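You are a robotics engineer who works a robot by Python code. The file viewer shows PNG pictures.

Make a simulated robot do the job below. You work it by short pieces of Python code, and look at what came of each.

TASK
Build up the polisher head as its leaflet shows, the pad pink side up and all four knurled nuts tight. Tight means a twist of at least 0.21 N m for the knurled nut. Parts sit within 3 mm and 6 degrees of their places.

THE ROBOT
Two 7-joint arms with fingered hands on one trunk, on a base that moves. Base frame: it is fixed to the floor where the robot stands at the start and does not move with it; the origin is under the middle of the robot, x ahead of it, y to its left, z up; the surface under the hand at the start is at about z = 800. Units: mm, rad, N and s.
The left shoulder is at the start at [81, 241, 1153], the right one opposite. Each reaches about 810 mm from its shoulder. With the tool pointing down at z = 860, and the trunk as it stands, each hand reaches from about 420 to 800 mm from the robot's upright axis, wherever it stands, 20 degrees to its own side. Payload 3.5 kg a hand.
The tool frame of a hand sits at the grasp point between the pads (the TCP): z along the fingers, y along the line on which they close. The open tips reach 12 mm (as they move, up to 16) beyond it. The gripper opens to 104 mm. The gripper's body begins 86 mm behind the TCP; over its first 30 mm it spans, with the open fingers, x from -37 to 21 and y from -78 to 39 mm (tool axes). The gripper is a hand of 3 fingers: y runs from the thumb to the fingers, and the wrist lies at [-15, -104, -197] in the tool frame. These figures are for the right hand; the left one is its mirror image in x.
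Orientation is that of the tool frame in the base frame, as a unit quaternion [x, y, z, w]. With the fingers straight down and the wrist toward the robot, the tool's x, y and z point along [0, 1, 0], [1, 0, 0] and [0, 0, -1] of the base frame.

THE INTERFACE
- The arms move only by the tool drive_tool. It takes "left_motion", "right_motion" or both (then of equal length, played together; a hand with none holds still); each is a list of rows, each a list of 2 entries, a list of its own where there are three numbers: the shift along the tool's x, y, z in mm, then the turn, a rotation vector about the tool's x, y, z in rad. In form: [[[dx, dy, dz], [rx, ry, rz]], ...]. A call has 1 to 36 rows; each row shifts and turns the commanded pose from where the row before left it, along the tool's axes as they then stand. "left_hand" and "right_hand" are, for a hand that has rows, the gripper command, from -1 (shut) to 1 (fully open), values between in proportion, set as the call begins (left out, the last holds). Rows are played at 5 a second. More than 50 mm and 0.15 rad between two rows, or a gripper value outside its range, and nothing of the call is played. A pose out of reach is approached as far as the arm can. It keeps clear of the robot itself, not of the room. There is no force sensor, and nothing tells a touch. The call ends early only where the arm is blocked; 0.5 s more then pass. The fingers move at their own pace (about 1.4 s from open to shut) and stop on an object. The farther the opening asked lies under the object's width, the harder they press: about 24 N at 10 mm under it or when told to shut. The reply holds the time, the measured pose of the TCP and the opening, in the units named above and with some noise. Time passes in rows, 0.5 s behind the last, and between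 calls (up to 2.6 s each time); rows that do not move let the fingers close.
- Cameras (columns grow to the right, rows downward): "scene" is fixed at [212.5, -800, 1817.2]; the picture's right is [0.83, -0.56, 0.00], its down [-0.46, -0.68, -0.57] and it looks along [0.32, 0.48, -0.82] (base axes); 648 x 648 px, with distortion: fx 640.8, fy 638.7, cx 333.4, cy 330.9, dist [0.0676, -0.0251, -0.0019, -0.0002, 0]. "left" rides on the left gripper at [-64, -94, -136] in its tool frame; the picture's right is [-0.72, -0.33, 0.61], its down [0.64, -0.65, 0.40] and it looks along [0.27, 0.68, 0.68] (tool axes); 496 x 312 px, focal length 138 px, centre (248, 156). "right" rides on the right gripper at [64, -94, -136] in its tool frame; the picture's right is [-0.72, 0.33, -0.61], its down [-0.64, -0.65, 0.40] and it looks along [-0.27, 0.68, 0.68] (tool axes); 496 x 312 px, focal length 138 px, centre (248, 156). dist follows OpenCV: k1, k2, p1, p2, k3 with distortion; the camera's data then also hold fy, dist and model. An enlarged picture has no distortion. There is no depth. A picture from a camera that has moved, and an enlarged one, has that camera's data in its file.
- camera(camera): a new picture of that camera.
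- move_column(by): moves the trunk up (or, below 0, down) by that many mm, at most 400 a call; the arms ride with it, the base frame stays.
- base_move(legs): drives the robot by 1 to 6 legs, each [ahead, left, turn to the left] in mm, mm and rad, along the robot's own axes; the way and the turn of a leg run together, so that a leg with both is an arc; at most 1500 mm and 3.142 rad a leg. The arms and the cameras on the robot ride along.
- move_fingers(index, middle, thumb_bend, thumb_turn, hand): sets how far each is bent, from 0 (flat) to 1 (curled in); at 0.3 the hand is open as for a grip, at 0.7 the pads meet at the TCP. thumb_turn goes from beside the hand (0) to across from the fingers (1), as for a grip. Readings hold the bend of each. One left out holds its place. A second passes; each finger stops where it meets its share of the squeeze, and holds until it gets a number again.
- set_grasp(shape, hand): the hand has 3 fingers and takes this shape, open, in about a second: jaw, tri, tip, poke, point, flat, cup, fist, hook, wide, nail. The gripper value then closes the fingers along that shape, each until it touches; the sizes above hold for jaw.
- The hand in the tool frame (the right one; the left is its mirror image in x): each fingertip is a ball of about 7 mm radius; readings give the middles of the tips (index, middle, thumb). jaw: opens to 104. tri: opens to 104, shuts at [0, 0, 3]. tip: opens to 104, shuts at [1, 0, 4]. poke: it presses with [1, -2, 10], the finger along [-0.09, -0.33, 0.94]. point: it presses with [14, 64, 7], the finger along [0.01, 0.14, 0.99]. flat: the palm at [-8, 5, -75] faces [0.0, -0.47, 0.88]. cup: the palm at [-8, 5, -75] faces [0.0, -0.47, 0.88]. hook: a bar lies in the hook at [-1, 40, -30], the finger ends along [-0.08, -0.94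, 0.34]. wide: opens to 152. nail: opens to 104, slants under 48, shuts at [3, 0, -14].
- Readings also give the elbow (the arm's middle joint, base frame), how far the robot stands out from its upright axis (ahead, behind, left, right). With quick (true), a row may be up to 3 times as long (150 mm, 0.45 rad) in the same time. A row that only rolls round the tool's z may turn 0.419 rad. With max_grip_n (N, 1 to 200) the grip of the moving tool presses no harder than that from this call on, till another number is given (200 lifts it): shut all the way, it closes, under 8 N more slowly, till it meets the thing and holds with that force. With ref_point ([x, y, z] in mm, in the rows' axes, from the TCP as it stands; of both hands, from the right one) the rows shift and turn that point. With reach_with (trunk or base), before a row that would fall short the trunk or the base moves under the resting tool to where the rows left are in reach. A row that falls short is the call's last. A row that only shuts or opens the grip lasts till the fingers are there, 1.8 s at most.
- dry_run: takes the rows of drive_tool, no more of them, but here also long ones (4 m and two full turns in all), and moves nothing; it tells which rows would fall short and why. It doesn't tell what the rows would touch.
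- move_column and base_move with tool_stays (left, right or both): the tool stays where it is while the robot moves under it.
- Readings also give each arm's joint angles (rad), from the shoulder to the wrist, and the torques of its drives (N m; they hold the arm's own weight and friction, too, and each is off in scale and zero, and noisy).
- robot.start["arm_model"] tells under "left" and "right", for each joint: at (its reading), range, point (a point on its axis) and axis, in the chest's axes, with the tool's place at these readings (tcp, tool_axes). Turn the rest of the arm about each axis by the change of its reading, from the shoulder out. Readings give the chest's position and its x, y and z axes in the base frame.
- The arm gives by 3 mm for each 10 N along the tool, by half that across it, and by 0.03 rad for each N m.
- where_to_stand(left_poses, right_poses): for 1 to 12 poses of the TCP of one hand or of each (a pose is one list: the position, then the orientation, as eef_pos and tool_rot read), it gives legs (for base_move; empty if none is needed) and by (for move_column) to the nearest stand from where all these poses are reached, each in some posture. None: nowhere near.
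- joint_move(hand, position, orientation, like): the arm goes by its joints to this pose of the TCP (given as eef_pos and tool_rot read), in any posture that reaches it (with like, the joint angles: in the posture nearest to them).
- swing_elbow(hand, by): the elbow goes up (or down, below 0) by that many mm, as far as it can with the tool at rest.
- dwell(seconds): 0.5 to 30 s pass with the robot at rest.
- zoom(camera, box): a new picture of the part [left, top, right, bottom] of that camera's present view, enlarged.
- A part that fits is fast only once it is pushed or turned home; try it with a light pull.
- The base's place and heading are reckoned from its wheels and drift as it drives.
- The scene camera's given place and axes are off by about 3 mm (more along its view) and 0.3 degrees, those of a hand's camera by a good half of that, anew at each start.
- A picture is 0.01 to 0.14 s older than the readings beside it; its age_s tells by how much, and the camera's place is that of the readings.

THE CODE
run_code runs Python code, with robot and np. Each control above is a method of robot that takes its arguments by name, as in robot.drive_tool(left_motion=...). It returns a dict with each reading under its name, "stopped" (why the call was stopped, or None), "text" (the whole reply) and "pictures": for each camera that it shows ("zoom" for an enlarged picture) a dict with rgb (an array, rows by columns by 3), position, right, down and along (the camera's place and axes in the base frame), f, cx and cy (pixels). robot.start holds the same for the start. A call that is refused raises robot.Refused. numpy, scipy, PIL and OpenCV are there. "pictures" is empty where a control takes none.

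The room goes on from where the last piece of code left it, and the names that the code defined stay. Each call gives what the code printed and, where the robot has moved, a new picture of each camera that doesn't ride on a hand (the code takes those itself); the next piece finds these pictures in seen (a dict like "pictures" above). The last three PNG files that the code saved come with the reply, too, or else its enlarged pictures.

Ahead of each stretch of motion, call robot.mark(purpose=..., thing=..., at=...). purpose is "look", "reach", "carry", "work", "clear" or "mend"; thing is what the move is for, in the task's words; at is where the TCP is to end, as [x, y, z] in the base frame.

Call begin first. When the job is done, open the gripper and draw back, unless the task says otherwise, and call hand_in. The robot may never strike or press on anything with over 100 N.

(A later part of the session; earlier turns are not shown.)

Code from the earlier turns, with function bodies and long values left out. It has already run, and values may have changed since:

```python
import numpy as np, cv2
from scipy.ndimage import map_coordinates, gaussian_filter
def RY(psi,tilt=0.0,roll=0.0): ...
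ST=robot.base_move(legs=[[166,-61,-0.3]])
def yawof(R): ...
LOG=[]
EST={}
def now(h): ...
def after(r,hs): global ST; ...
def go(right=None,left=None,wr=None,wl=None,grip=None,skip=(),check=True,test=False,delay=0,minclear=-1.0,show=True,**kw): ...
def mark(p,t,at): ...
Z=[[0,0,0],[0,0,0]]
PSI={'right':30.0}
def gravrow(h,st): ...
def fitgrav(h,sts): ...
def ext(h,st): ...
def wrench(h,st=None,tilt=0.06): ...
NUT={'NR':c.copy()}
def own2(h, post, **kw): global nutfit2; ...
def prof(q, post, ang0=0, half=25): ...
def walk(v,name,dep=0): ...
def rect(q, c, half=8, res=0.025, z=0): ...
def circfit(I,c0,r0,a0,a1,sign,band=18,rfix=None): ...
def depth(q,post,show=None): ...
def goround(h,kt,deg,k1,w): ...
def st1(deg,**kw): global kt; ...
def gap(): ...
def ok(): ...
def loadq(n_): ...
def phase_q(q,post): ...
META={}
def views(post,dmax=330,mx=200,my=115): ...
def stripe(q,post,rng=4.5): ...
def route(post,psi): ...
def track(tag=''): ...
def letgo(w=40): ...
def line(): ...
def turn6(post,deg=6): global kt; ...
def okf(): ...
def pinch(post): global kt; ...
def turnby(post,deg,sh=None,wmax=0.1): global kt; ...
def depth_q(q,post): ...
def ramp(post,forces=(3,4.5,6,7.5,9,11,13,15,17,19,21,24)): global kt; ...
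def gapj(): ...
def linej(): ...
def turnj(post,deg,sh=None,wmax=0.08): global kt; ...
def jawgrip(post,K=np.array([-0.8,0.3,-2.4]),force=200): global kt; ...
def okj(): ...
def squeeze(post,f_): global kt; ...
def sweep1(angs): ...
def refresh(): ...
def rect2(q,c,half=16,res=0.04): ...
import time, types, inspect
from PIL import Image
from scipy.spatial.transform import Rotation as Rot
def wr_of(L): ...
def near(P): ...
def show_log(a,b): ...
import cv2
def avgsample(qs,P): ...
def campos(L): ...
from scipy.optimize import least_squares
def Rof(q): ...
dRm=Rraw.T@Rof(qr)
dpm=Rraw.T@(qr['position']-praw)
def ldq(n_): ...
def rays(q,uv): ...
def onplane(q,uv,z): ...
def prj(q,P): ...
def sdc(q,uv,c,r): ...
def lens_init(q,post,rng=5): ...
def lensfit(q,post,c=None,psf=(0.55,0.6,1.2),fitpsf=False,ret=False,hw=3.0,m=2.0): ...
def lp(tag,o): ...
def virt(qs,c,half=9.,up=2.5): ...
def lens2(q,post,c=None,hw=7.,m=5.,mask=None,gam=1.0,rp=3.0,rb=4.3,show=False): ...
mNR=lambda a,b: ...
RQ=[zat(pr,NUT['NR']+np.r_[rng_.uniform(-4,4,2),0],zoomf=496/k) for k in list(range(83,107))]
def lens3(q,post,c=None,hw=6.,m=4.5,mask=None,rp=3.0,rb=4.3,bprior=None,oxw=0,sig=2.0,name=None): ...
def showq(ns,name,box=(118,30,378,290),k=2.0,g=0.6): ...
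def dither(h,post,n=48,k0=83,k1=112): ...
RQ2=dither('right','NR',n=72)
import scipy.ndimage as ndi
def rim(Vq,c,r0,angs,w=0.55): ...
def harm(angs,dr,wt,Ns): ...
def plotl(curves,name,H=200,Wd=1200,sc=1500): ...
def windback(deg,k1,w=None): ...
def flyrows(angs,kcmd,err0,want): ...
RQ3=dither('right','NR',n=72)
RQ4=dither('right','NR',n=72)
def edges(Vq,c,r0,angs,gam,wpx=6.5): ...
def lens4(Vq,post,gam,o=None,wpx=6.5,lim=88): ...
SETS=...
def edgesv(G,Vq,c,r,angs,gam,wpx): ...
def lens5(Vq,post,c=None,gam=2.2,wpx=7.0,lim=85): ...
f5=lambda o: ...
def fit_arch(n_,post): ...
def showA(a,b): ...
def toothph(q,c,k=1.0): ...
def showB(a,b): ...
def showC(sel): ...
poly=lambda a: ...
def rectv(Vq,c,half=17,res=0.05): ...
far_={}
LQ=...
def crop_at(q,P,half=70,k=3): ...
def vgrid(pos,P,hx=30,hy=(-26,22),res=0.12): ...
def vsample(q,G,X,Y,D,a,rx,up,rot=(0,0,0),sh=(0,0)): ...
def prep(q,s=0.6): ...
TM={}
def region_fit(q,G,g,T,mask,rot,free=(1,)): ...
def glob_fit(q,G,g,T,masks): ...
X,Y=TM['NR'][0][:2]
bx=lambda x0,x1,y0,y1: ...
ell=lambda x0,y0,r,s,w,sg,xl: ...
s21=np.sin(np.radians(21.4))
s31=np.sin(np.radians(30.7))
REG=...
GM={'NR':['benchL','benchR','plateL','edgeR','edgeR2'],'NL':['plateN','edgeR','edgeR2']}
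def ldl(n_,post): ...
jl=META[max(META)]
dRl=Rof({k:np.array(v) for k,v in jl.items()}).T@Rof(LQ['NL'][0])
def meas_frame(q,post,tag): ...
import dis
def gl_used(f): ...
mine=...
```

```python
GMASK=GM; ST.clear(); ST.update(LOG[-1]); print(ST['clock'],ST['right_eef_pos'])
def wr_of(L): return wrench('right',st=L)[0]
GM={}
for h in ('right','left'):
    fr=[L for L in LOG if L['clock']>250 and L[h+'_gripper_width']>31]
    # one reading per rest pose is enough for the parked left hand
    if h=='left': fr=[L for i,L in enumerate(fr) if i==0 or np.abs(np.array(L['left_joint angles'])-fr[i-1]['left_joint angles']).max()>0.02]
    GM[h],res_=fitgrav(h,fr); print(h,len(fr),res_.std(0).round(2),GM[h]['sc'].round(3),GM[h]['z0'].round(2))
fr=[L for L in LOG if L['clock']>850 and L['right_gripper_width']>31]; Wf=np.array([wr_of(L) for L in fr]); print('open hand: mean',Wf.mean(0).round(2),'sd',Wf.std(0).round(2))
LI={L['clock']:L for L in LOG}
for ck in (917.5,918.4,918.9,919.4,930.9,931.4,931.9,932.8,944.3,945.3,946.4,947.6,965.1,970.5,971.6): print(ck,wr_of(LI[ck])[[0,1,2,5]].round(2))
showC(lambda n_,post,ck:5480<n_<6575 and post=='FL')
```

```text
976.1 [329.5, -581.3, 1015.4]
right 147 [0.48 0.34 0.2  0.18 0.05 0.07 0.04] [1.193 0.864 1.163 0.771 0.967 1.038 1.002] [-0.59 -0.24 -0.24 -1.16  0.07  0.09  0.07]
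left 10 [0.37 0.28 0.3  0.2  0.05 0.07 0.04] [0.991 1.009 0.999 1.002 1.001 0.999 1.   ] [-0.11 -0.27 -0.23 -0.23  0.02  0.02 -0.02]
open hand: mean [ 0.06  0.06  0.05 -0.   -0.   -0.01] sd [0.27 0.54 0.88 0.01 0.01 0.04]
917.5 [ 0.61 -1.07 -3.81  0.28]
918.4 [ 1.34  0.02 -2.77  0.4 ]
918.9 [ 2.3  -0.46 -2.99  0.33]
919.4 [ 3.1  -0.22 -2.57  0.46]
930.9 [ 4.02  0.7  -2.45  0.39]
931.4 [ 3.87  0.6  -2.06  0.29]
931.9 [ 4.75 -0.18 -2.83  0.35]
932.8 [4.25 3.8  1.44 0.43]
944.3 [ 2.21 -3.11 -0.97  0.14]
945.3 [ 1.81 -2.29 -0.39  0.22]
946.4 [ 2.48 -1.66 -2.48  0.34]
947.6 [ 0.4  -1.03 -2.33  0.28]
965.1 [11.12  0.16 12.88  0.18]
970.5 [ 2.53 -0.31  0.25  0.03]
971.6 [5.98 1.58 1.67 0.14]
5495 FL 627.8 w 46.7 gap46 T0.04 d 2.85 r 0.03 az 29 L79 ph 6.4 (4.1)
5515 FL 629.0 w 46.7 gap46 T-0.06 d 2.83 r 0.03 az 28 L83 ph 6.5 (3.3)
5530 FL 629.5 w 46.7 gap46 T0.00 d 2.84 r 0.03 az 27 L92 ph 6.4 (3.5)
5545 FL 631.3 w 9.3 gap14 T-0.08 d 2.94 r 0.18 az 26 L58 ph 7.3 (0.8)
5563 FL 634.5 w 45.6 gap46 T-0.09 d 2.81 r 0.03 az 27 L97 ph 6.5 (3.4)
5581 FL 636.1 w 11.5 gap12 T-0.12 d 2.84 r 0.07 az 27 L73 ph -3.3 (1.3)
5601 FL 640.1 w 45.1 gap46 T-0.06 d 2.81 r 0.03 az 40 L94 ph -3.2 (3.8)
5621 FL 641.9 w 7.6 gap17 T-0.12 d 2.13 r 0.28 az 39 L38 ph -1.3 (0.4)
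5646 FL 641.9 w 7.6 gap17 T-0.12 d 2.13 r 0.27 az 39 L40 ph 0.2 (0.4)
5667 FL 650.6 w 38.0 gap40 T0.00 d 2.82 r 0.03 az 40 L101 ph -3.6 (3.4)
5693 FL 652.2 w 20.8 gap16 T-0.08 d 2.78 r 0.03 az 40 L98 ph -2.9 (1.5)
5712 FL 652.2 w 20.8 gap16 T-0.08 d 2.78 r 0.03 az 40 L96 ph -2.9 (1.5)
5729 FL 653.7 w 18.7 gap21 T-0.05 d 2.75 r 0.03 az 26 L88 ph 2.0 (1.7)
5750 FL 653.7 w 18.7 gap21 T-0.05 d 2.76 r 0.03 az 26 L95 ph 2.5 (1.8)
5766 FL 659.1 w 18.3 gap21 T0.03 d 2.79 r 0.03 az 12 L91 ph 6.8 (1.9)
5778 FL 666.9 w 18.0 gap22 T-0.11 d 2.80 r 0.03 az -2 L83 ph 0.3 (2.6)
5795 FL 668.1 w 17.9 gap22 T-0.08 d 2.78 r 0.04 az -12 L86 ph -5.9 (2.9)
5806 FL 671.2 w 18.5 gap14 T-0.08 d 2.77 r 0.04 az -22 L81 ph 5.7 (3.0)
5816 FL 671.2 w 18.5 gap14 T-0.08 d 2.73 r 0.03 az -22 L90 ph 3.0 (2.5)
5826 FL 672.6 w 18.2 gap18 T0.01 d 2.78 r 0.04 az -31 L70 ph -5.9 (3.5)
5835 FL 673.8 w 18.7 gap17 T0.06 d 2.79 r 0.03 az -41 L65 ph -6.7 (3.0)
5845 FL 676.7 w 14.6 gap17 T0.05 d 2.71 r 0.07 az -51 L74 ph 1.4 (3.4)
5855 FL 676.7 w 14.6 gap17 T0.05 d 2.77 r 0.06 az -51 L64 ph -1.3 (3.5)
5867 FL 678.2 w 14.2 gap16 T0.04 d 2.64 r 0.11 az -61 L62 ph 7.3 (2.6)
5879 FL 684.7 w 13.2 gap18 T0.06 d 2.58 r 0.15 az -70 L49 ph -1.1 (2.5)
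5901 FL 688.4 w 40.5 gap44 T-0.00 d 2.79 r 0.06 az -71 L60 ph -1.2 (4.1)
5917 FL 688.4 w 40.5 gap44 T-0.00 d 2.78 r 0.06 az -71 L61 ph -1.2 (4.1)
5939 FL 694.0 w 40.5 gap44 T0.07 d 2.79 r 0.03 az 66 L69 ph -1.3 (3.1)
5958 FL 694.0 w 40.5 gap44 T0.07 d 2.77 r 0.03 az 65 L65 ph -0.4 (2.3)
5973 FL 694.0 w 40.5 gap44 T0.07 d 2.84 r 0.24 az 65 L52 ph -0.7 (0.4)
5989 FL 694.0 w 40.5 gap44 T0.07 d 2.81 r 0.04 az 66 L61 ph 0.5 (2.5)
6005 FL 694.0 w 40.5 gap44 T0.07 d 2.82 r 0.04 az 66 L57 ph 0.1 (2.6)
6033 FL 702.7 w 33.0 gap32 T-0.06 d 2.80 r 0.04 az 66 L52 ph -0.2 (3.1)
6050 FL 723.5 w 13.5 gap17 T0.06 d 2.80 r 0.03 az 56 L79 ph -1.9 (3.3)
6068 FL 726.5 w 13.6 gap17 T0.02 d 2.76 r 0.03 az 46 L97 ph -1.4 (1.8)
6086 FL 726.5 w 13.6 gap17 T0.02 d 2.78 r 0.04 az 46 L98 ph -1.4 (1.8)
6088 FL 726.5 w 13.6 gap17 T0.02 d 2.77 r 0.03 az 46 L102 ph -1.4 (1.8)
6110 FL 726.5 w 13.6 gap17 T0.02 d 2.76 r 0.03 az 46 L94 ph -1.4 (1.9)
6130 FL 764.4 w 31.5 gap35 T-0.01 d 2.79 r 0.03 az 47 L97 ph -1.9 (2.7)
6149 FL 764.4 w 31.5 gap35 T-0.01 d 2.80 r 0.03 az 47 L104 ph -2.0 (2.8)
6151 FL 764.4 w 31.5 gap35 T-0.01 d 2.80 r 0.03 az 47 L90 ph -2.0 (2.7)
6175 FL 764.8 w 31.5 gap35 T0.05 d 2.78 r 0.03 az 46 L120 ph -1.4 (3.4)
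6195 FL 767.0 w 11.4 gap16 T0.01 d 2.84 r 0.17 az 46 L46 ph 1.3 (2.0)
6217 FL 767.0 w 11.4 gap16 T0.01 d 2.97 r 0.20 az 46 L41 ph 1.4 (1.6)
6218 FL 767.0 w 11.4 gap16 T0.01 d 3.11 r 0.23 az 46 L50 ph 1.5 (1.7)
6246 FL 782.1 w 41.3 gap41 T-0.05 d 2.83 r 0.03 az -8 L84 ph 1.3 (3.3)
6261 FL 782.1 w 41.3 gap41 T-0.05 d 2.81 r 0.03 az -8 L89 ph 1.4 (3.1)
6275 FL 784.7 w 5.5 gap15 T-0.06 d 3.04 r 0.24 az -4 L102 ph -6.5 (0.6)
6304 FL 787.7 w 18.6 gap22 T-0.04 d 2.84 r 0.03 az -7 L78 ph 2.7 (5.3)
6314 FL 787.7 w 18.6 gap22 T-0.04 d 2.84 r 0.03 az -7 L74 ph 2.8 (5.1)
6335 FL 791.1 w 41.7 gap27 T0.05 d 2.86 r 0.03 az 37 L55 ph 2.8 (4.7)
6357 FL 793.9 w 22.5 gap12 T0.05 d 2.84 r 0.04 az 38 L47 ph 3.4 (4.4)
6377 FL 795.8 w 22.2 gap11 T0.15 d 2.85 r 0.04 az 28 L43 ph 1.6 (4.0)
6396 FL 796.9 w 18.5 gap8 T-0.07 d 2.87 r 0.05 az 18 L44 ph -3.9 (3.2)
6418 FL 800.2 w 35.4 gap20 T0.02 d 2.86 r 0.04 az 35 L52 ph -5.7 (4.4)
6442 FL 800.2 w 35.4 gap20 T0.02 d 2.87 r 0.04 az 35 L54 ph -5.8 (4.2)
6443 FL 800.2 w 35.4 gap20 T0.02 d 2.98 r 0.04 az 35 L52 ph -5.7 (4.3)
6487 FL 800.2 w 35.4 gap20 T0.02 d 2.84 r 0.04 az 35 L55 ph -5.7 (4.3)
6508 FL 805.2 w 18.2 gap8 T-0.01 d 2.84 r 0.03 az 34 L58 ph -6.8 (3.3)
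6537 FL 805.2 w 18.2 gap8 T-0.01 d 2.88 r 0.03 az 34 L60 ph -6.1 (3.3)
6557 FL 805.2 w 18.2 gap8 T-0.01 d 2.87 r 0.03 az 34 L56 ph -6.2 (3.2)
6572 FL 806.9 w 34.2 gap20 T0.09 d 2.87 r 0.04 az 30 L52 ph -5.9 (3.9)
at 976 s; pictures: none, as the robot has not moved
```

```python
CAMAX=Rof(dict(right=np.array([-0.72,0.33,-0.61]),down=np.array([-0.64,-0.65,0.40]),along=np.array([-0.27,0.68,0.68])))
def nut_in_hand(q,post,c=None):
    if c is None: c,s0=lens_init(q,post,rng=6)
    o=lens5(virt([q],c),post,c=c); ok_=o['rms']<0.06 and abs(o['k']-1)<0.04
    if ok_: c=o['c']
    ph,am=toothph(q,c,0.997); xc=Rof(q).T@(c-q['position'])
    return xc,ph,am,o
D0=[]
for S_,k_ in ((RQ,(-1.4,1.0,-2.5)),(RQ2,(-2.0,1.4,-2.5)),(RQ3,(-1.5,1.7,-4.4)),(RQ4,(-2.0,1.2,-3.7))):
    t0=time.time(); xc,ph,am,o=nut_in_hand(S_[0],'NR'); D0.append(np.array(k_)-CAMAX@xc); print(D0[-1].round(2),round(ph,1),round(am,1),'k %.3f'%o['k'],round(time.time()-t0,2))
CAM0=np.mean(D0,0)
def snap(post):
    q=dict(robot.zoom(camera='right',box=[202,156,285,208])['pictures']['zoom'])
    for k_ in ('position','right','down','along'): q[k_]=np.array(q[k_],float)
    R=Rof(q); q['position']=q['position']+R@dpm; q['right'],q['down'],q['along']=(R@dRm).T
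    xc,ph,am,o=nut_in_hand(q,post); return CAM0+CAMAX@xc,ph,am,o,q
# stored frames, raw poses, against what own2 gave then
for n_,k_ in ((7572,'(-0.9,0.4,-2.8)?'),(7582,'(-1.4,1.0,-2.5)'),(7125,''),(7136,''),(7043,''),(7102,'')):
    xc,ph,am,o=nut_in_hand(ldq(n_),'NR'); print(n_,(CAM0+CAMAX@xc).round(1),k_,round(ph,1),round(am,1))
for ck in (957.2,891.2,888.8,969.0,963.0): print(ck,LI[ck]['right_eef_pos'],round(yawof(Rot.from_quat(LI[ck]['right_tool_rot']).as_matrix())))
```

```text
[  61.65  -92.52 -135.41] 4.5 3.3 k 0.999 0.08
[  61.68  -92.46 -135.35] -2.5 2.9 k 1.005 0.07
[  61.71  -92.47 -135.33] -3.9 1.9 k 1.005 0.07
[  61.63  -92.48 -135.33] 5.2 1.8 k 1.005 0.07
7572 [-0.4  0.1 -3.2] (-0.9,0.4,-2.8)? 5.9 0.8
7582 [-1.4  1.  -2.4] (-1.4,1.0,-2.5) 4.6 3.3
7125 [ 0.3 -0.5 -3.1]  -2.0 0.5
7136 [-1.6 -0.3 -3.2]  -5.2 1.2
7043 [-0.6 -0.5 -2.2]  0.8 1.5
7102 [ 0.5 -1.1 -3.3]  -0.4 1.6
957.2 [416.0, -321.0, 943.3] -139
891.2 [415.8, -321.0, 943.4] 155
888.8 [416.9, -319.7, 943.5] 164
969.0 [416.5, -322.1, 941.9] 138
963.0 [417.0, -320.9, 942.7] 101
at 976 s; pictures: none, as the robot has not moved
```

```python
def nut_in_hand(q,post,c=None):
    if c is None: c,s0=lens_init(q,post,rng=6)
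    o=lens5(virt([q],c),post,c=c); ok_=o['rms']<0.2 and abs(o['k']-1)<0.08 and np.linalg.norm(o['c']-c)<1.0
    if ok_: c=o['c']
    ph,am=toothph(q,c,0.997); xc=Rof(q).T@(c-q['position'])
    return xc,ph,am,o
for n_ in (7572,7125,7102,7136): xc,ph,am,o=nut_in_hand(ldq(n_),'NR'); print(n_,(CAM0+CAMAX@xc).round(1),round(ph,1),round(am,1))
EST.clear(); R2=RY(175); P2=np.array([417.0,-321.7,943.0])
mark('reach','knurled nut',P2)
r=go(right=[(P2+[0,0,36],R2,30,12),(P2,R2,10,0)],wr=44,minclear=2); PSI['right']=175; EST.clear()
kq,ph,am,o,q=snap('NR'); print(kq.round(1),round(ph,1),round(am,1),f5(o),wrench('right')[0].round(2))
kt=own2('right','NR',name='ph0.png')
```

```text
7572 [-0.7  0.3 -3.2] 6.3 2.0
7125 [ 0.1  0.  -3.1] -2.9 2.3
7102 [ 0.7 -0.9 -3.3] -1.8 1.8
7136 [-1.6 -0.3 -3.2] -5.2 1.2
right rows 27 clear 7.2 nNR @26
right at [ 416.  -321.5  941. ] err [-1.   0.2 -2. ] [-0.06  0.41  0.06] w 43.3 stopped None
[-1.2 -0.2 -6.3] 4.9 2.5 d 2.999 k 0.9886 rms 0.156 dp -0.017 el 49.0 az 141 (64, 30, 13) [0.11 0.94 1.7  0.01 0.   0.07]
right tcp [ 418.2 -321.4  939.8] read [ 416.  -321.5  941. ] yaw 175.3
 t 981.9 cmd 175 yaw 175.26 read 175.06 kt [-1.3 -0.1 -6. ] w [0.11 0.94 1.7  0.07] phase 6.0 (0.22) radial [30.1 30.4 29.1] thumb [  0.  -29.2   3.2] width 43.3
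at 982 s; pictures: scene, ph0.png
```

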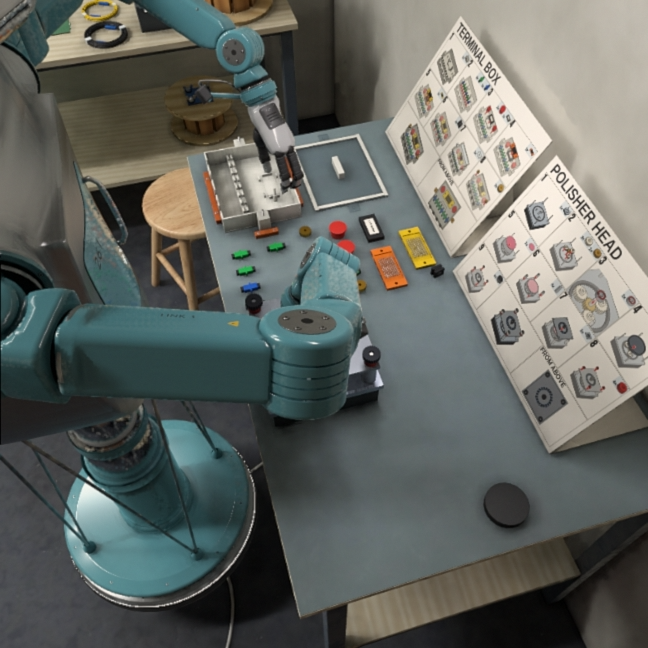

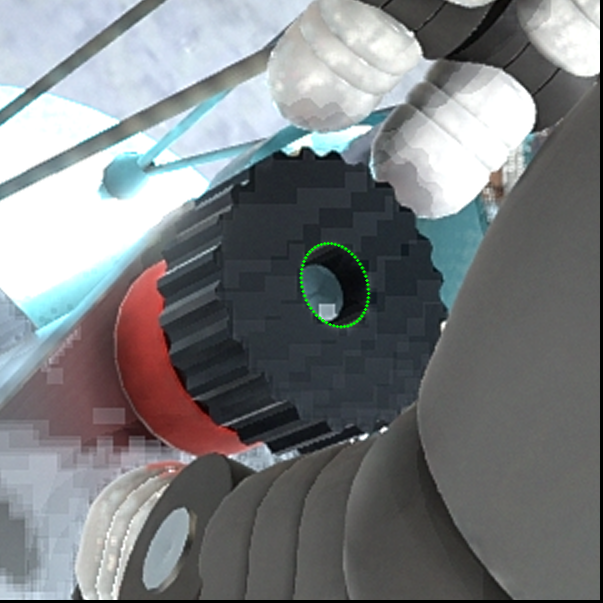

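```python
CR=[]
def crank(post,kq,ph,psi_end,ws=(16.5,13.4,10.3),step=11.5,maxadv=80,K=np.array([-1.8,0.4,-3.6]),Tstop=0.38):
    def rd(tag,dh):
        nonlocal kq,ph,tot
        w=wrench('right')[0]; t=ST['right_fingertips']; kq,p2,am,o,q=snap(post); lo_=-7.5 if dh==0 else -(15-dh)/2; adv=((ph-p2)-lo_)%15+lo_; ph=p2; tot+=adv
        CR.append(dict(clock=ST['clock'],q=q,ph=p2,adv=adv,w=w,kq=kq))
        print('%s t%.1f psi %.0f w%.1f gap %.1f I%.0f,%.0f M%.0f,%.0f T%.0f,%.0f F %.1f %.1f %.1f T %.2f | k %s ph %.1f(%.1f) adv %.1f tot %.1f'%(tag,ST['clock'],PSI['right'],ST['right_gripper_width'],gapj(),t[0][0],t[0][1],t[1][0],t[1][1],t[2][0],t[2][1],w[0],w[1],w[2],w[5],kq.round(1),p2,am,adv,tot)); return w,adv
    tot=0; iw=0; d=0.9*(kq-K); mark('work','knurled nut',now('right')[0]+now('right')[1]@d)
    r=robot.drive_tool(right_motion=[[d.tolist(),[0,0,0]],Z,Z],right_hand=-1+2*ws[0]/104,max_grip_n=200); after(r,0); EST.pop('right',None); w,adv=rd('grip',0); slow=0; why='range'; Ts=[]
    while PSI['right']-step>=psi_end:
        if gapj()<9.5 or w[2]>13 or np.hypot(w[0],w[1])>13: why='pads slid'; break
        sh=np.clip(0.35*(kq-K)-np.array([0.12,0.12,0.10])*w[:3],-0.9,0.9)
        r=robot.drive_tool(right_motion=[[sh.tolist(),[0,0,float(np.radians(step))]]],right_hand=-1+2*ws[iw]/104,ref_point=[float(kq[0]),float(kq[1]),0.]); after(r,0); PSI['right']-=step
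        if r['stopped']: why=r['stopped']; rd('stop',step); break
        w,adv=rd('w%.0f'%ws[iw],step); Ts.append(w[5])
        if gapj()>16.5 and len(Ts)>1 and min(Ts[-2:])>0.29 and Ts[-1]>=Tstop-0.05 or (gapj()>16.5 and Ts[-1]>Tstop+0.04): why='twist reached'; break
        if tot>=maxadv: why='advance reached'; break
        slow=slow+1 if adv<3.5 else 0
        if slow>=2 and len(Ts)>2:
            if iw+1<len(ws): iw+=1; slow=1
            elif slow>=3: why='stalled'; break
    letgo(42); print(why); rd('open',0); return kq,ph
kq,ph=crank('NR',kt.copy(),ph,36); track('after')
```

```text
grip t982.9 psi 175 w22.5 gap 20.0 I6,17 M-10,17 T0,-18 F 0.3 2.9 -0.9 T -0.02 | k [-2.5  2.2 -2.2] ph 5.3(2.6) adv -0.4 tot -0.4
w16 t983.7 psi 164 w22.5 gap 22.2 I8,17 M-11,18 T-3,-20 F -0.5 3.6 3.1 T 0.06 | k [-2.6  1.3 -3.8] ph 4.0(2.3) adv 1.3 tot 0.9
w16 t984.4 psi 152 w20.4 gap 15.8 I6,15 M-11,16 T-2,-15 F -2.6 2.4 1.5 T 0.03 | k [-4.2  1.5 -3.2] ph 1.8(1.0) adv 2.2 tot 3.1
w16 t985.2 psi 140 w17.7 gap 14.5 I5,12 M-11,15 T-0,-16 F -2.7 4.0 1.3 T 0.14 | k [-3.3  0.5 -3. ] ph -0.8(0.9) adv 2.6 tot 5.7
w13 t986.0 psi 129 w14.0 gap 13.9 I5,12 M-11,15 T-3,-16 F -1.7 3.2 1.5 T 0.13 | k [-3.6  0.8 -2.1] ph -1.4(1.4) adv 0.6 tot 6.3
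w10 t986.8 psi 118 w17.2 gap 13.2 I7,12 M-12,14 T-2,-15 F -3.8 8.1 10.7 T 0.12 | k [-3.5  2.4  0.2] ph -0.0(0.7) adv -1.4 tot 4.9
w10 t987.7 psi 106 w14.8 gap 13.7 I7,13 M-12,14 T-4,-15 F -3.3 6.8 12.9 T 0.19 | k [-3.2  1.6  0.4] ph 6.8(1.2) adv 8.2 tot 13.1
w10 t988.7 psi 94 w13.0 gap 14.0 I6,12 M-11,13 T-4,-16 F -2.1 4.5 9.6 T 0.14 | k [-3.5  0.1 -1.8] ph -2.4(1.3) adv 9.1 tot 22.2
w10 t989.5 psi 83 w11.9 gap 14.8 I6,14 M-11,13 T-4,-16 F 6.2 0.2 12.4 T 0.04 | k [-0.2 -0.  -0.7] ph -6.5(1.3) adv 4.1 tot 26.4
w10 t990.5 psi 72 w11.4 gap 13.4 I7,15 M-12,13 T-5,-15 F 5.1 0.6 7.8 T -0.15 | k [ 0.1  0.9 -1.8] ph -4.8(1.7) adv -1.7 tot 24.7
w10 t991.5 psi 60 w10.8 gap 14.5 I7,14 M-12,14 T-1,-16 F 1.8 -0.8 7.5 T -0.06 | k [-2.7  1.8 -1.6] ph -3.1(2.1) adv -1.7 tot 23.0
w10 t992.2 psi 48 w10.1 gap 14.5 I7,13 M-12,14 T-3,-16 F -1.7 2.4 9.2 T 0.11 | k [-3.   1.6 -2.2] ph -4.7(1.7) adv 1.5 tot 24.6
stalled
open t993.3 psi 48 w42.0 gap 42.3 I6,28 M-11,28 T0,-29 F 0.3 0.8 0.7 T -0.02 | k [-1.7  1.4 -4.7] ph -6.3(3.3) adv 1.6 tot 26.1
left tcp [638.3  36.6 984.3] read [637.1  36.5 985.6] yaw -85.4
after 993.3 NL -6.6(2.9,50) NR 7.2(1.4,24) FR 0.2(0.9,45) FL 3.3(0.9,50)
at 993 s; pictures: scene, 8396_zoom.png, 8397_zoom.png, 8398_zoom.png
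```

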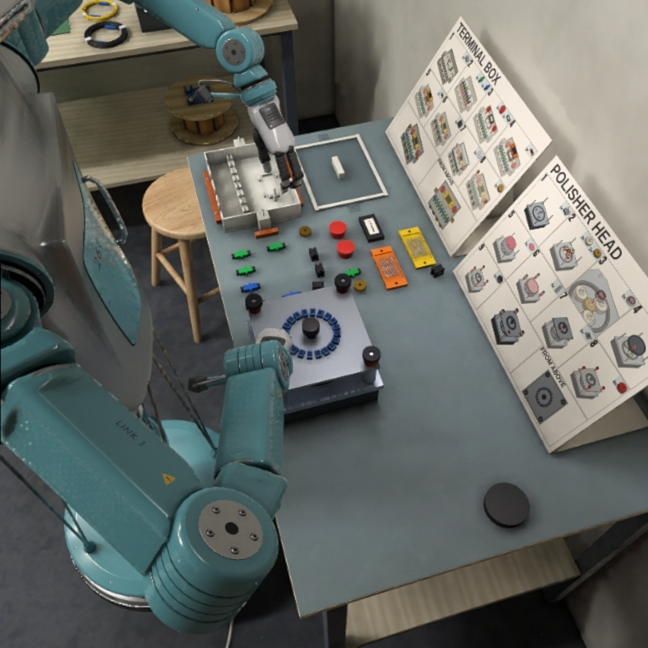

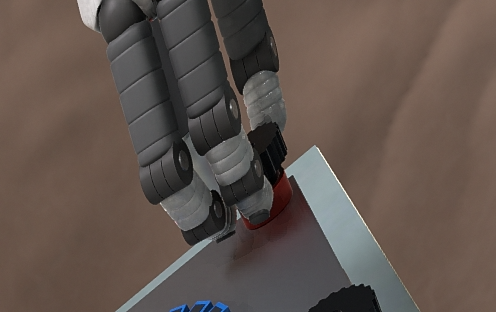

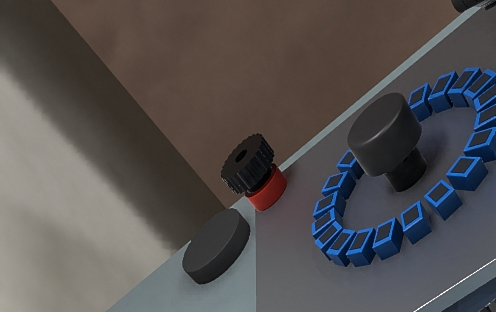

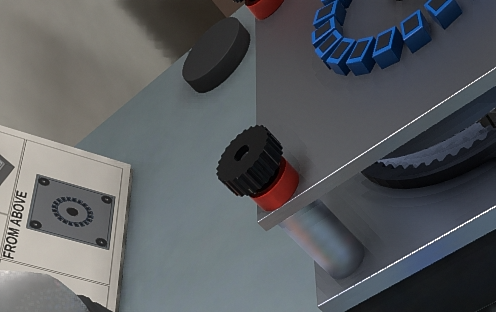

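```python
ims=[]; strips=[]
for i,e_ in enumerate(CR):
    q=e_['q']; c,s0=lens_init(q,'NR',rng=6); o=lens5(virt([q],c),'NR',c=c); e_['o']=o
    if np.linalg.norm(o['c']-c)<1: c=o['c']
    e_['c']=c
    g=np.arange(-19,19,0.1); A,B=np.meshgrid(g,-g); uv=prj(q,c+np.c_[A.ravel(),B.ravel(),0*A.ravel()]); I=cv2.remap(q['rgb'],uv[:,0].reshape(A.shape).astype(np.float32),uv[:,1].reshape(A.shape).astype(np.float32),cv2.INTER_CUBIC)
    I=np.clip(255*(I/255.)**0.55,0,255).astype(np.uint8).copy()
    for k_ in range(24): a=np.radians(e_['ph']+15*k_); cv2.circle(I,(int(190+147*np.cos(a)),int(190-147*np.sin(a))),2,(255,255,0),-1)
    cv2.putText(I,'%d: %.1f d%.2f'%(i,e_['ph'],o['d']),(5,18),0,0.6,(255,0,0),2); ims.append(I)
while len(ims)%4: ims.append(ims[0]*0)
Image.fromarray(np.vstack([np.hstack(ims[i:i+4]) for i in range(0,len(ims),4)])).save('a.png'); Image.fromarray(np.zeros((8,8,3),np.uint8)).save('b.png')
```

```text
at 993 s; pictures: a.png, b.png
```

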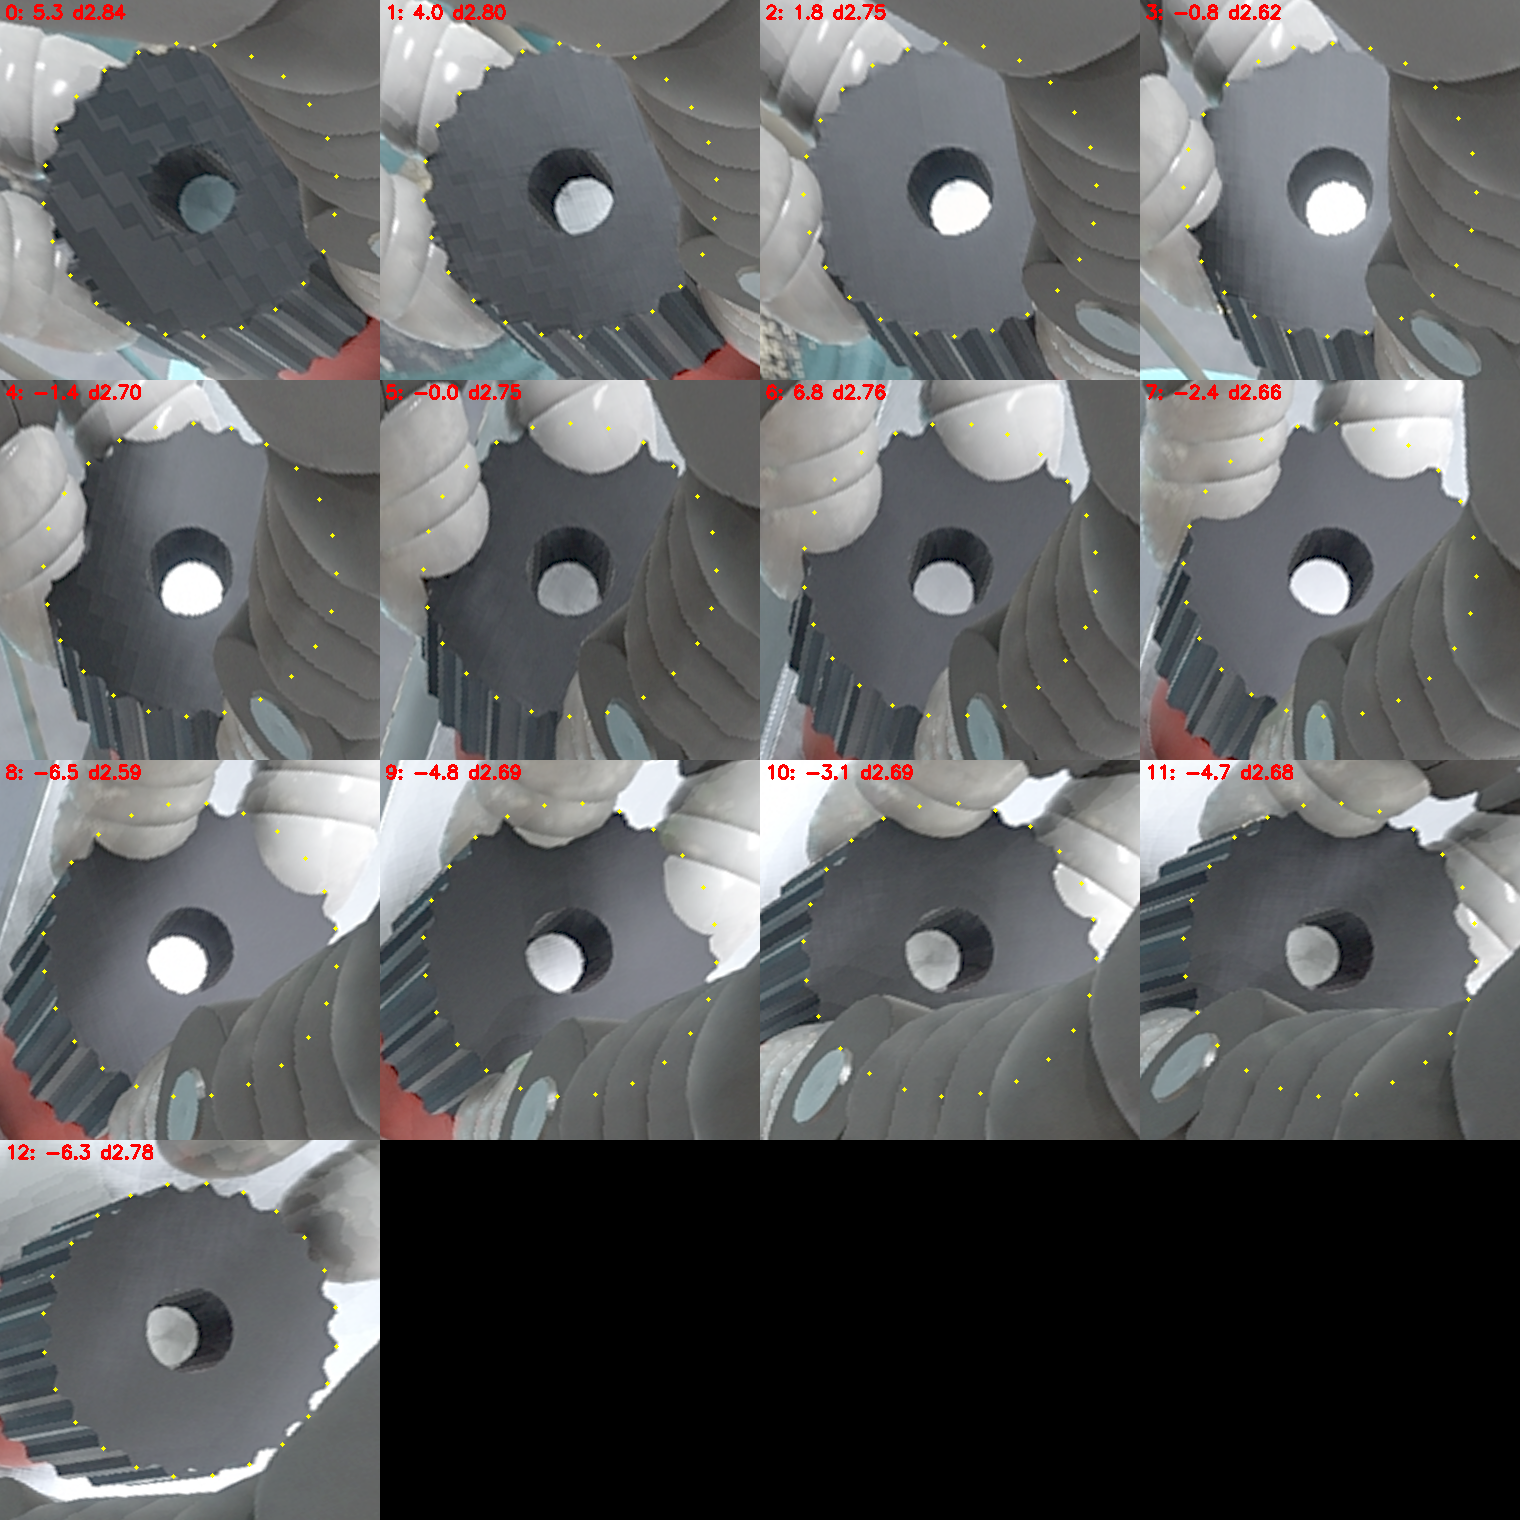

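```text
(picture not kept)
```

```python
def prof_r(a,ph):
    x=((np.degrees(a)-ph)/15+0.5)%1-0.5; return 13.8+0.9*np.clip((0.375-abs(x))/0.25,0,1)
def rimscore(q,c,sect=((-75,5),),H=10.85,phs=np.arange(-7.5,7.5,0.25)):
    G=np.sqrt(np.clip(q['rgb'].astype(float),1,None)); d=q['position']-c; a0=np.arctan2(d[1],d[0]); out=[]
    a=np.concatenate([a0+np.radians(np.arange(s0,s1,0.4)) for s0,s1 in sect]); e=np.c_[np.cos(a),np.sin(a),0*a]
    def S(P): uv=prj(q,P); return np.array([map_coordinates(G[...,k],[uv[:,1],uv[:,0]],order=1,mode='nearest') for k in range(3)]).T
    for ph in phs:
        best=[]
        for z0 in (0,-H):
            b=[]
            for dz in np.arange(-0.4,0.41,0.1):
                P=c+prof_r(a,ph)[:,None]*e+[0,0,z0+dz]; b.append(np.minimum(np.linalg.norm(S(P+[0,0,0.25])-S(P-[0,0,0.25]),axis=1),2.5).mean())
            best.append(max(b))
        out.append(best)
    return phs,np.array(out)
def rimphase(q,c,**kw):
    phs,sc=rimscore(q,c,**kw); z=((sc-sc.mean(0))*np.exp(2j*np.pi*phs/15)[:,None]).mean(0); return np.degrees(np.angle(z))/24,abs(z),np.degrees(np.angle(z.sum()))/24
for nm,S_,key in (('963',RQ,'NR963'),('967',RQ2,'NR967'),('970',RQ3,'NR970'),('973',RQ4,'NR973')):
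    o=lens5(SETS[key][0],'NR'); p_,a_,pp_=rimphase(S_[0],o['c']); print(nm,'far %.1f'%toothph(S_[0],o['c'],o['k'])[0],'top/bottom',p_.round(1),a_.round(3),round(pp_,1))
strips=[]
for i,e_ in enumerate(CR):
    p_,a_,pp_=rimphase(e_['q'],e_['c']); print(i,'far %.1f'%e_['ph'],'top/bottom',p_.round(1),a_.round(3),'both %.1f'%pp_)
    q=e_['q']; c=e_['c']; d=q['position']-c; a0=np.degrees(np.arctan2(d[1],d[0])); st_=np.floor((a0-70)/15)*15; a=np.radians(st_+np.arange(0,105,0.1)); zs_=np.arange(2.5,-13.5,-0.14); A,Zz=np.meshgrid(a,zs_)
    uv=prj(q,c+np.c_[14.3*np.cos(A.ravel()),14.3*np.sin(A.ravel()),Zz.ravel()]); I=cv2.remap(q['rgb'],uv[:,0].reshape(A.shape).astype(np.float32),uv[:,1].reshape(A.shape).astype(np.float32),cv2.INTER_CUBIC); I=np.clip(255*(I/160.)**0.7,0,255).astype(np.uint8).copy()
    for k_ in range(8): x=int((pp_%15+15*k_)*10); cv2.line(I,(x,0),(x,8),(255,255,0),2); cv2.line(I,(x,105),(x,114),(255,255,0),2)
    cv2.putText(I,'%d'%i,(5,40),0,0.7,(255,0,0),2); strips.append(I)
Image.fromarray(np.vstack(strips)).save('a.png')
```

```text
963 far 4.5 top/bottom [4.8 3.4] [0.108 0.235] 3.8
967 far -2.6 top/bottom [-2.9 -3.8] [0.127 0.25 ] -3.5
970 far -3.9 top/bottom [-4.2 -4.7] [0.119 0.225] -4.5
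973 far 5.1 top/bottom [5.1 4.2] [0.123 0.205] 4.6
0 far 5.3 top/bottom [5.1 4.7] [0.148 0.186] both 4.9
1 far 4.0 top/bottom [3.9 3.2] [0.222 0.222] both 3.5
2 far 1.8 top/bottom [1.8 0.9] [0.26  0.198] both 1.4
3 far -0.8 top/bottom [-1.6 -1.9] [0.235 0.218] both -1.7
4 far -1.4 top/bottom [-2.3 -2.9] [0.209 0.251] both -2.6
5 far -0.0 top/bottom [-0.5 -0.2] [0.08  0.245] both -0.3
6 far 6.8 top/bottom [6.5 5.3] [0.141 0.26 ] both 5.7
7 far -2.4 top/bottom [-2.8 -3.6] [0.234 0.25 ] both -3.3
8 far -6.5 top/bottom [-6.6 -7. ] [0.192 0.253] both -6.8
9 far -4.8 top/bottom [-5.6 -5.8] [0.197 0.282] both -5.7
10 far -3.1 top/bottom [-3.  -3.4] [0.237 0.255] both -3.2
11 far -4.7 top/bottom [-5.4 -6. ] [0.189 0.266] both -5.7
12 far -6.3 top/bottom [-6.8 -7.3] [0.211 0.24 ] both -7.0
at 993 s; pictures: a.png
```

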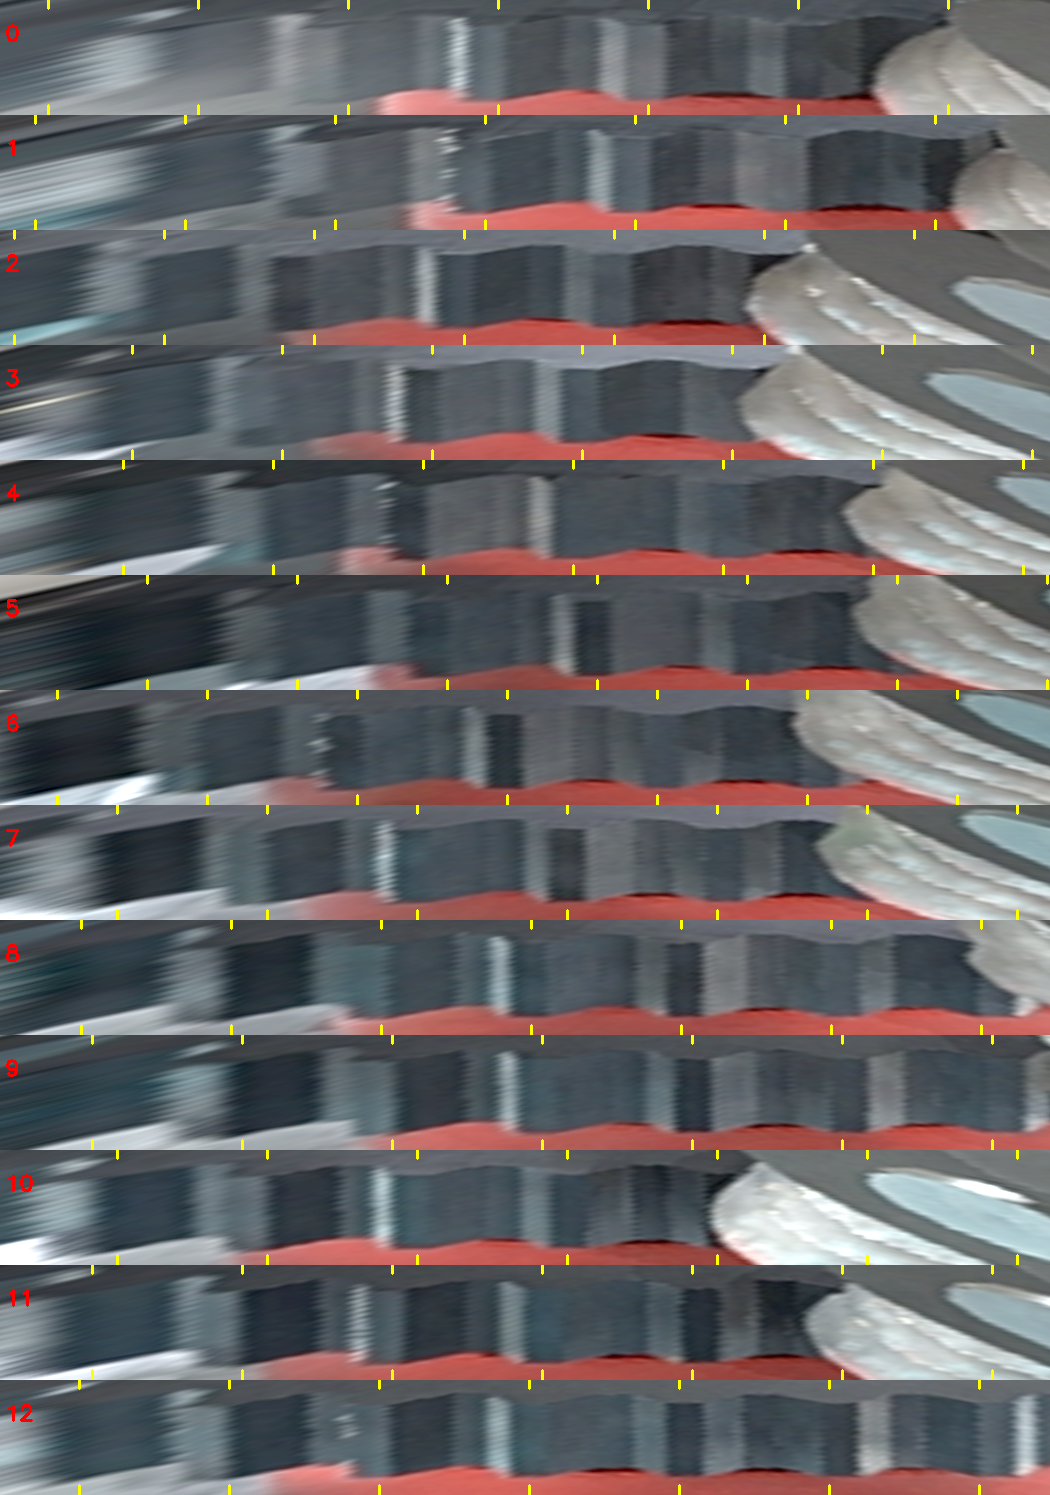

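```python
kt=kq.copy(); windback(52,(-1.2,0.2,-3.0)); PSI['right']=round(PSI['right'])
kq,ph,am,o,q=snap('NR'); print(PSI,kq.round(1),round(ph,1),round(am,1),f5(o),wrench('right')[0].round(2))
def probe(post,kq,ph,steps=(11,8,6,6,6),w_=14.5,K=np.array([-1.0,0.4,-3.0]),Tstop=0.33):
    def rd(tag):
        nonlocal kq,ph
        w=wrench('right')[0]; t=ST['right_fingertips']; kq,p2,am,o,q=snap(post); adv=((ph-p2)+5)%15-5; ph=p2
        CR.append(dict(clock=ST['clock'],q=q,ph=p2,adv=adv,w=w,kq=kq))
        print('%s t%.1f psi %.0f w%.1f gap %.1f I%.0f,%.0f M%.0f,%.0f T%.1f,%.0f F %.1f %.1f %.1f T %.2f | k %s ph %.1f(%.1f) adv %.1f'%(tag,ST['clock'],PSI['right'],ST['right_gripper_width'],gapj(),t[0][0],t[0][1],t[1][0],t[1][1],t[2][0],t[2][1],w[0],w[1],w[2],w[5],kq.round(1),p2,am,adv)); return w
    d=0.9*(kq-K); mark('work','knurled nut',now('right')[0]+now('right')[1]@d)
    r=robot.drive_tool(right_motion=[[d.tolist(),[0,0,0]],Z,Z,Z],right_hand=-1+2*w_/104,max_grip_n=200); after(r,0); EST.pop('right',None); w=rd('grip'); why='steps done'
    for s_ in steps:
        if gapj()<16 or w[2]>7: why='pads sank'; break
        sh=np.clip(-np.array([0.15,0.15,0.0])*w[:3],-0.6,0.6); a=float(np.radians(s_))
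        r=robot.drive_tool(right_motion=[[sh.tolist(),[0,0,a/2]],[[0,0,0],[0,0,a/2]]],ref_point=[float(kq[0]),float(kq[1]),0.]); after(r,0); PSI['right']-=s_; w=rd('turn')
        if gapj()>=16 and w[5]>=Tstop: why='twist shown'; break
    if why=='steps done' and gapj()<16: why='pads sank'
    if why=='pads sank': letgo(42); rd('open')
    print(why); return kq,ph
kq,ph=probe('NR',kq,ph)
```

```text
None
{'right': 100, 'left': -85} [-1.4 -0.8 -1. ] -6.4 3.6 d 2.769 k 1.0008 rms 0.024 dp -0.001 el 50.4 az 66 (187, 55, 16) [-0.19  0.4   0.1  -0.01  0.01 -0.06]
grip t996.6 psi 100 w19.4 gap 13.2 I6,15 M-11,13 T0.1,-14 F 5.4 2.0 8.5 T -0.06 | k [ 1.4  1.1 -2.2] ph -0.2(1.6) adv 8.8
open t997.9 psi 100 w42.1 gap 41.0 I6,28 M-12,27 T1.0,-28 F -0.1 0.1 -0.1 T -0.01 | k [-0.3 -0.1 -4.9] ph 2.5(3.4) adv -2.7
pads sank
at 998 s; pictures: scene, 8401_zoom.png, 8403_zoom.png, 8405_zoom.png
```

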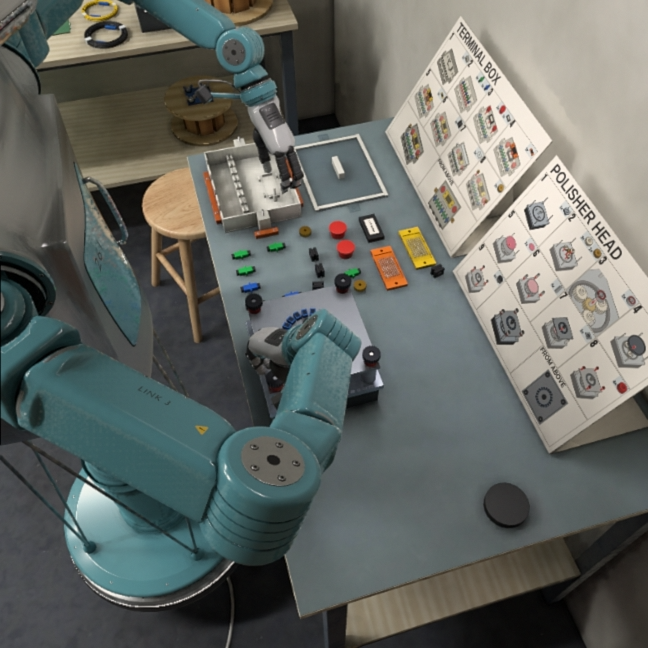

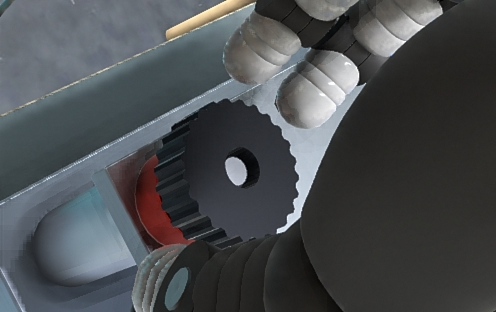

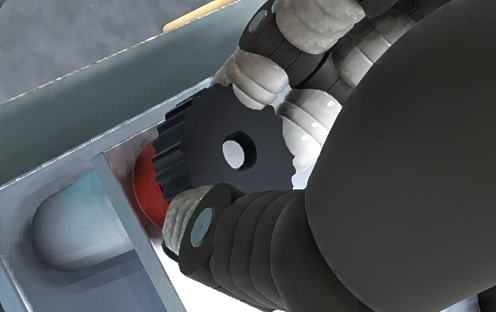

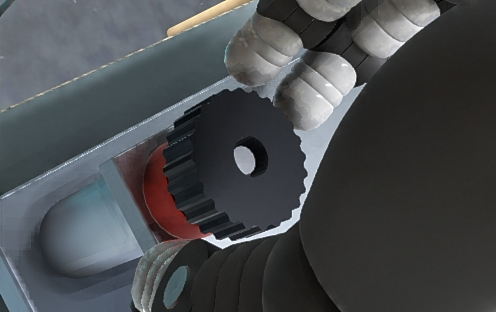

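```python
for h in ('right','left'):
    out=[]; prev=None
    for L in LOG:
        if L['clock']<300 or L['clock']>600: continue
        P=np.array(L[h+'_eef_pos']); k=near(P); t=np.array(L[h+'_fingertips'])
        if np.linalg.norm(P[:2]-NUT[k][:2])>12 or L[h+'_gripper_width']>30: prev=None; continue
        R=Rot.from_quat(L[h+'_tool_rot']).as_matrix(); gp=(t[0,1]+t[1,1])/2-t[2,1]-15; w=wrench(h,st=L)[0]
        s='%.1f %s z%.0f y%.0f w%.0f g%.0f Tx%.0f Fz%.0f T%.2f'%(L['clock'],k,P[2],yawof(R),L[h+'_gripper_width'],gp,t[2,0],w[2],w[5])
        key=(k,round(yawof(R)/3),round(gp/1.5))
        if key!=prev: out.append(s)
        prev=key
    print(h); print('\n'.join(out))
```

```text
right
300.3 NR z945 y28 w22 g19 Tx0 Fz1 T0.07
308.9 NR z945 y28 w23 g20 Tx-0 Fz1 T0.04
317.6 NR z945 y28 w21 g19 Tx-1 Fz3 T0.08
324.4 NR z942 y120 w18 g18 Tx1 Fz-4 T0.09
325.6 NR z943 y95 w17 g19 Tx1 Fz-2 T0.10
327.1 NR z944 y65 w17 g19 Tx1 Fz-1 T0.12
328.7 NR z943 y28 w16 g17 Tx-2 Fz-3 T0.08
336.5 NR z944 y148 w18 g20 Tx-3 Fz-4 T0.24
337.5 NR z944 y148 w18 g19 Tx-2 Fz-3 T0.28
338.6 NR z944 y148 w18 g18 Tx-1 Fz-4 T0.27
340.6 NR z945 y148 w18 g19 Tx1 Fz-4 T0.30
341.1 NR z945 y148 w18 g18 Tx0 Fz-4 T0.33
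342.9 NR z944 y129 w18 g19 Tx-2 Fz-5 T0.46
343.9 NR z944 y129 w18 g20 Tx-1 Fz-5 T0.36
344.4 NR z944 y128 w18 g18 Tx0 Fz-5 T0.33
345.9 NR z944 y128 w18 g19 Tx0 Fz-5 T0.26
351.0 NR z944 y128 w18 g18 Tx-0 Fz-6 T0.05
360.7 FR z963 y148 w20 g20 Tx-0 Fz-1 T0.06
361.7 FR z956 y148 w20 g20 Tx-0 Fz-0 T0.02
362.6 FR z949 y148 w18 g20 Tx-0 Fz3 T-0.12
366.5 FR z949 y-45 w18 g20 Tx1 Fz3 T-0.08
375.0 FR z945 y-45 w20 g19 Tx1 Fz2 T0.05
383.5 FR z946 y-45 w21 g18 Tx2 Fz-0 T0.02
392.9 FR z945 y-47 w20 g20 Tx1 Fz-0 T-0.03
401.7 FR z946 y-47 w20 g19 Tx0 Fz-4 T0.04
411.4 FR z944 y-5 w16 g19 Tx-0 Fz-1 T0.25
412.6 FR z944 y-27 w17 g19 Tx-2 Fz-2 T0.16
413.6 FR z945 y-27 w17 g19 Tx-0 Fz-3 T0.17
414.4 FR z945 y-33 w16 g20 Tx-3 Fz0 T0.37
415.4 FR z944 y-42 w16 g20 Tx-3 Fz2 T0.31
417.6 FR z945 y-53 w12 g6 Tx9 Fz-2 T0.01
418.1 FR z944 y-53 w11 g4 Tx10 Fz-2 T-0.07
424.0 FR z942 y-15 w21 g20 Tx0 Fz-3 T0.04
424.9 FR z943 y-24 w18 g18 Tx-2 Fz-3 T0.14
425.9 FR z943 y-25 w18 g19 Tx-2 Fz-3 T0.13
427.7 FR z942 y-35 w18 g17 Tx-3 Fz-3 T0.22
526.8 NL z962 y-160 w19 g20 Tx1 Fz-0 T0.09
528.9 NL z956 y-160 w18 g16 Tx0 Fz1 T-0.03
529.9 NL z946 y-160 w17 g15 Tx0 Fz5 T0.06
533.8 NL z947 y3 w15 g14 Tx1 Fz3 T-0.02
542.9 NL z945 y2 w18 g20 Tx1 Fz-3 T0.04
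551.7 NL z946 y3 w21 g20 Tx-0 Fz-2 T0.11
561.0 NL z946 y3 w18 g20 Tx0 Fz-2 T0.00
570.3 NL z944 y3 w20 g20 Tx0 Fz-1 T0.08
578.8 NL z948 y75 w9 g4 Tx-11 Fz19 T0.15
580.9 NL z956 y74 w1 g-24 Tx-2 Fz1 T-0.15
586.7 NL z944 y115 w17 g11 Tx4 Fz6 T0.10
591.6 NL z943 y135 w16 g12 Tx-2 Fz4 T0.04
593.6 NL z942 y110 w14 g14 Tx-3 Fz2 T0.05
596.7 NL z942 y75 w12 g15 Tx-0 Fz6 T-0.10
599.0 NL z942 y40 w11 g16 Tx-2 Fz-0 T0.14
left
440.3 FL z962 y45 w15 g12 Tx-0 Fz0 T0.04
442.2 FL z958 y45 w14 g10 Tx2 Fz4 T0.09
443.6 FL z959 y20 w13 g10 Tx0 Fz2 T0.15
454.6 FL z948 y-152 w19 g21 Tx-1 Fz1 T0.09
463.6 FL z946 y-152 w21 g20 Tx-1 Fz-1 T0.08
472.4 FL z946 y-152 w21 g20 Tx-1 Fz2 T0.02
480.9 FL z945 y-152 w23 g20 Tx-1 Fz1 T0.01
489.5 FL z945 y-152 w19 g20 Tx-0 Fz0 T-0.06
497.9 FL z944 y-152 w18 g18 Tx-0 Fz3 T-0.07
505.5 FL z945 y-85 w15 g10 Tx-3 Fz-0 T0.18
509.9 FL z941 y-60 w20 g21 Tx0 Fz-1 T-0.03
511.5 FL z941 y-80 w20 g22 Tx-3 Fz2 T0.16
512.7 FL z943 y-93 w14 g16 Tx-7 Fz4 T0.09
513.8 FL z943 y-106 w13 g14 Tx-8 Fz2 T0.13
at 998 s; pictures: none, as the robot has not moved
```

```python
K=np.array([-1.0,0.4,-3.5]); d=0.9*(kq-K); ph_before=ph
rows=[[d.tolist(),[0,0,0]]]+[[[0,0,-0.03],[0,0,-a]] for a in (0.10,0.25,0.25,0.25,0.15)]
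t=robot.dry_run(right_motion=rows)['text']; assert 'short' not in t,t
mark('mend','knurled nut',now('right')[0]+now('right')[1]@d)
r=robot.drive_tool(right_motion=rows,right_hand=-1+2*15/104,max_grip_n=200,ref_point=[float(K[0]),float(K[1]),0.]); after(r,0); EST.pop('right',None); PSI['right']+=57
linej(); kq,ph,am,o,q=snap('NR'); print(kq.round(1),round(ph,1),round(am,1),f5(o))
if gapj()<17.5: letgo(42); print('opened'); kq,ph,am,o,q=snap('NR'); print(kq.round(1),round(ph,1),round(am,1),f5(o))
Image.fromarray(cv2.resize(q['rgb'],None,fx=2,fy=2,interpolation=cv2.INTER_CUBIC)).save('a.png')
```

```text
t 999.9 gap 1.4 w 14.8 [[5.8, 11.9, 2.3], [-11.0, 10.1, 3.3], [0.6, -5.4, 0.7]] F [ 0.13 -4.05  8.94 -0.05] yaw 158.24 z 957.1
[ 1.3 -4.1  9.9] 3.7 0.1 d 3.345 k 0.9590 rms 0.294 dp 0.007 el 53.1 az 125 (91, 29, 62)
opened
[2.7 1.6 5.6] -3.2 2.3 d 2.910 k 0.9892 rms 0.057 dp 0.006 el 51.7 az 127 (194, 48, 16)
at 1001 s; pictures: scene, a.png
```

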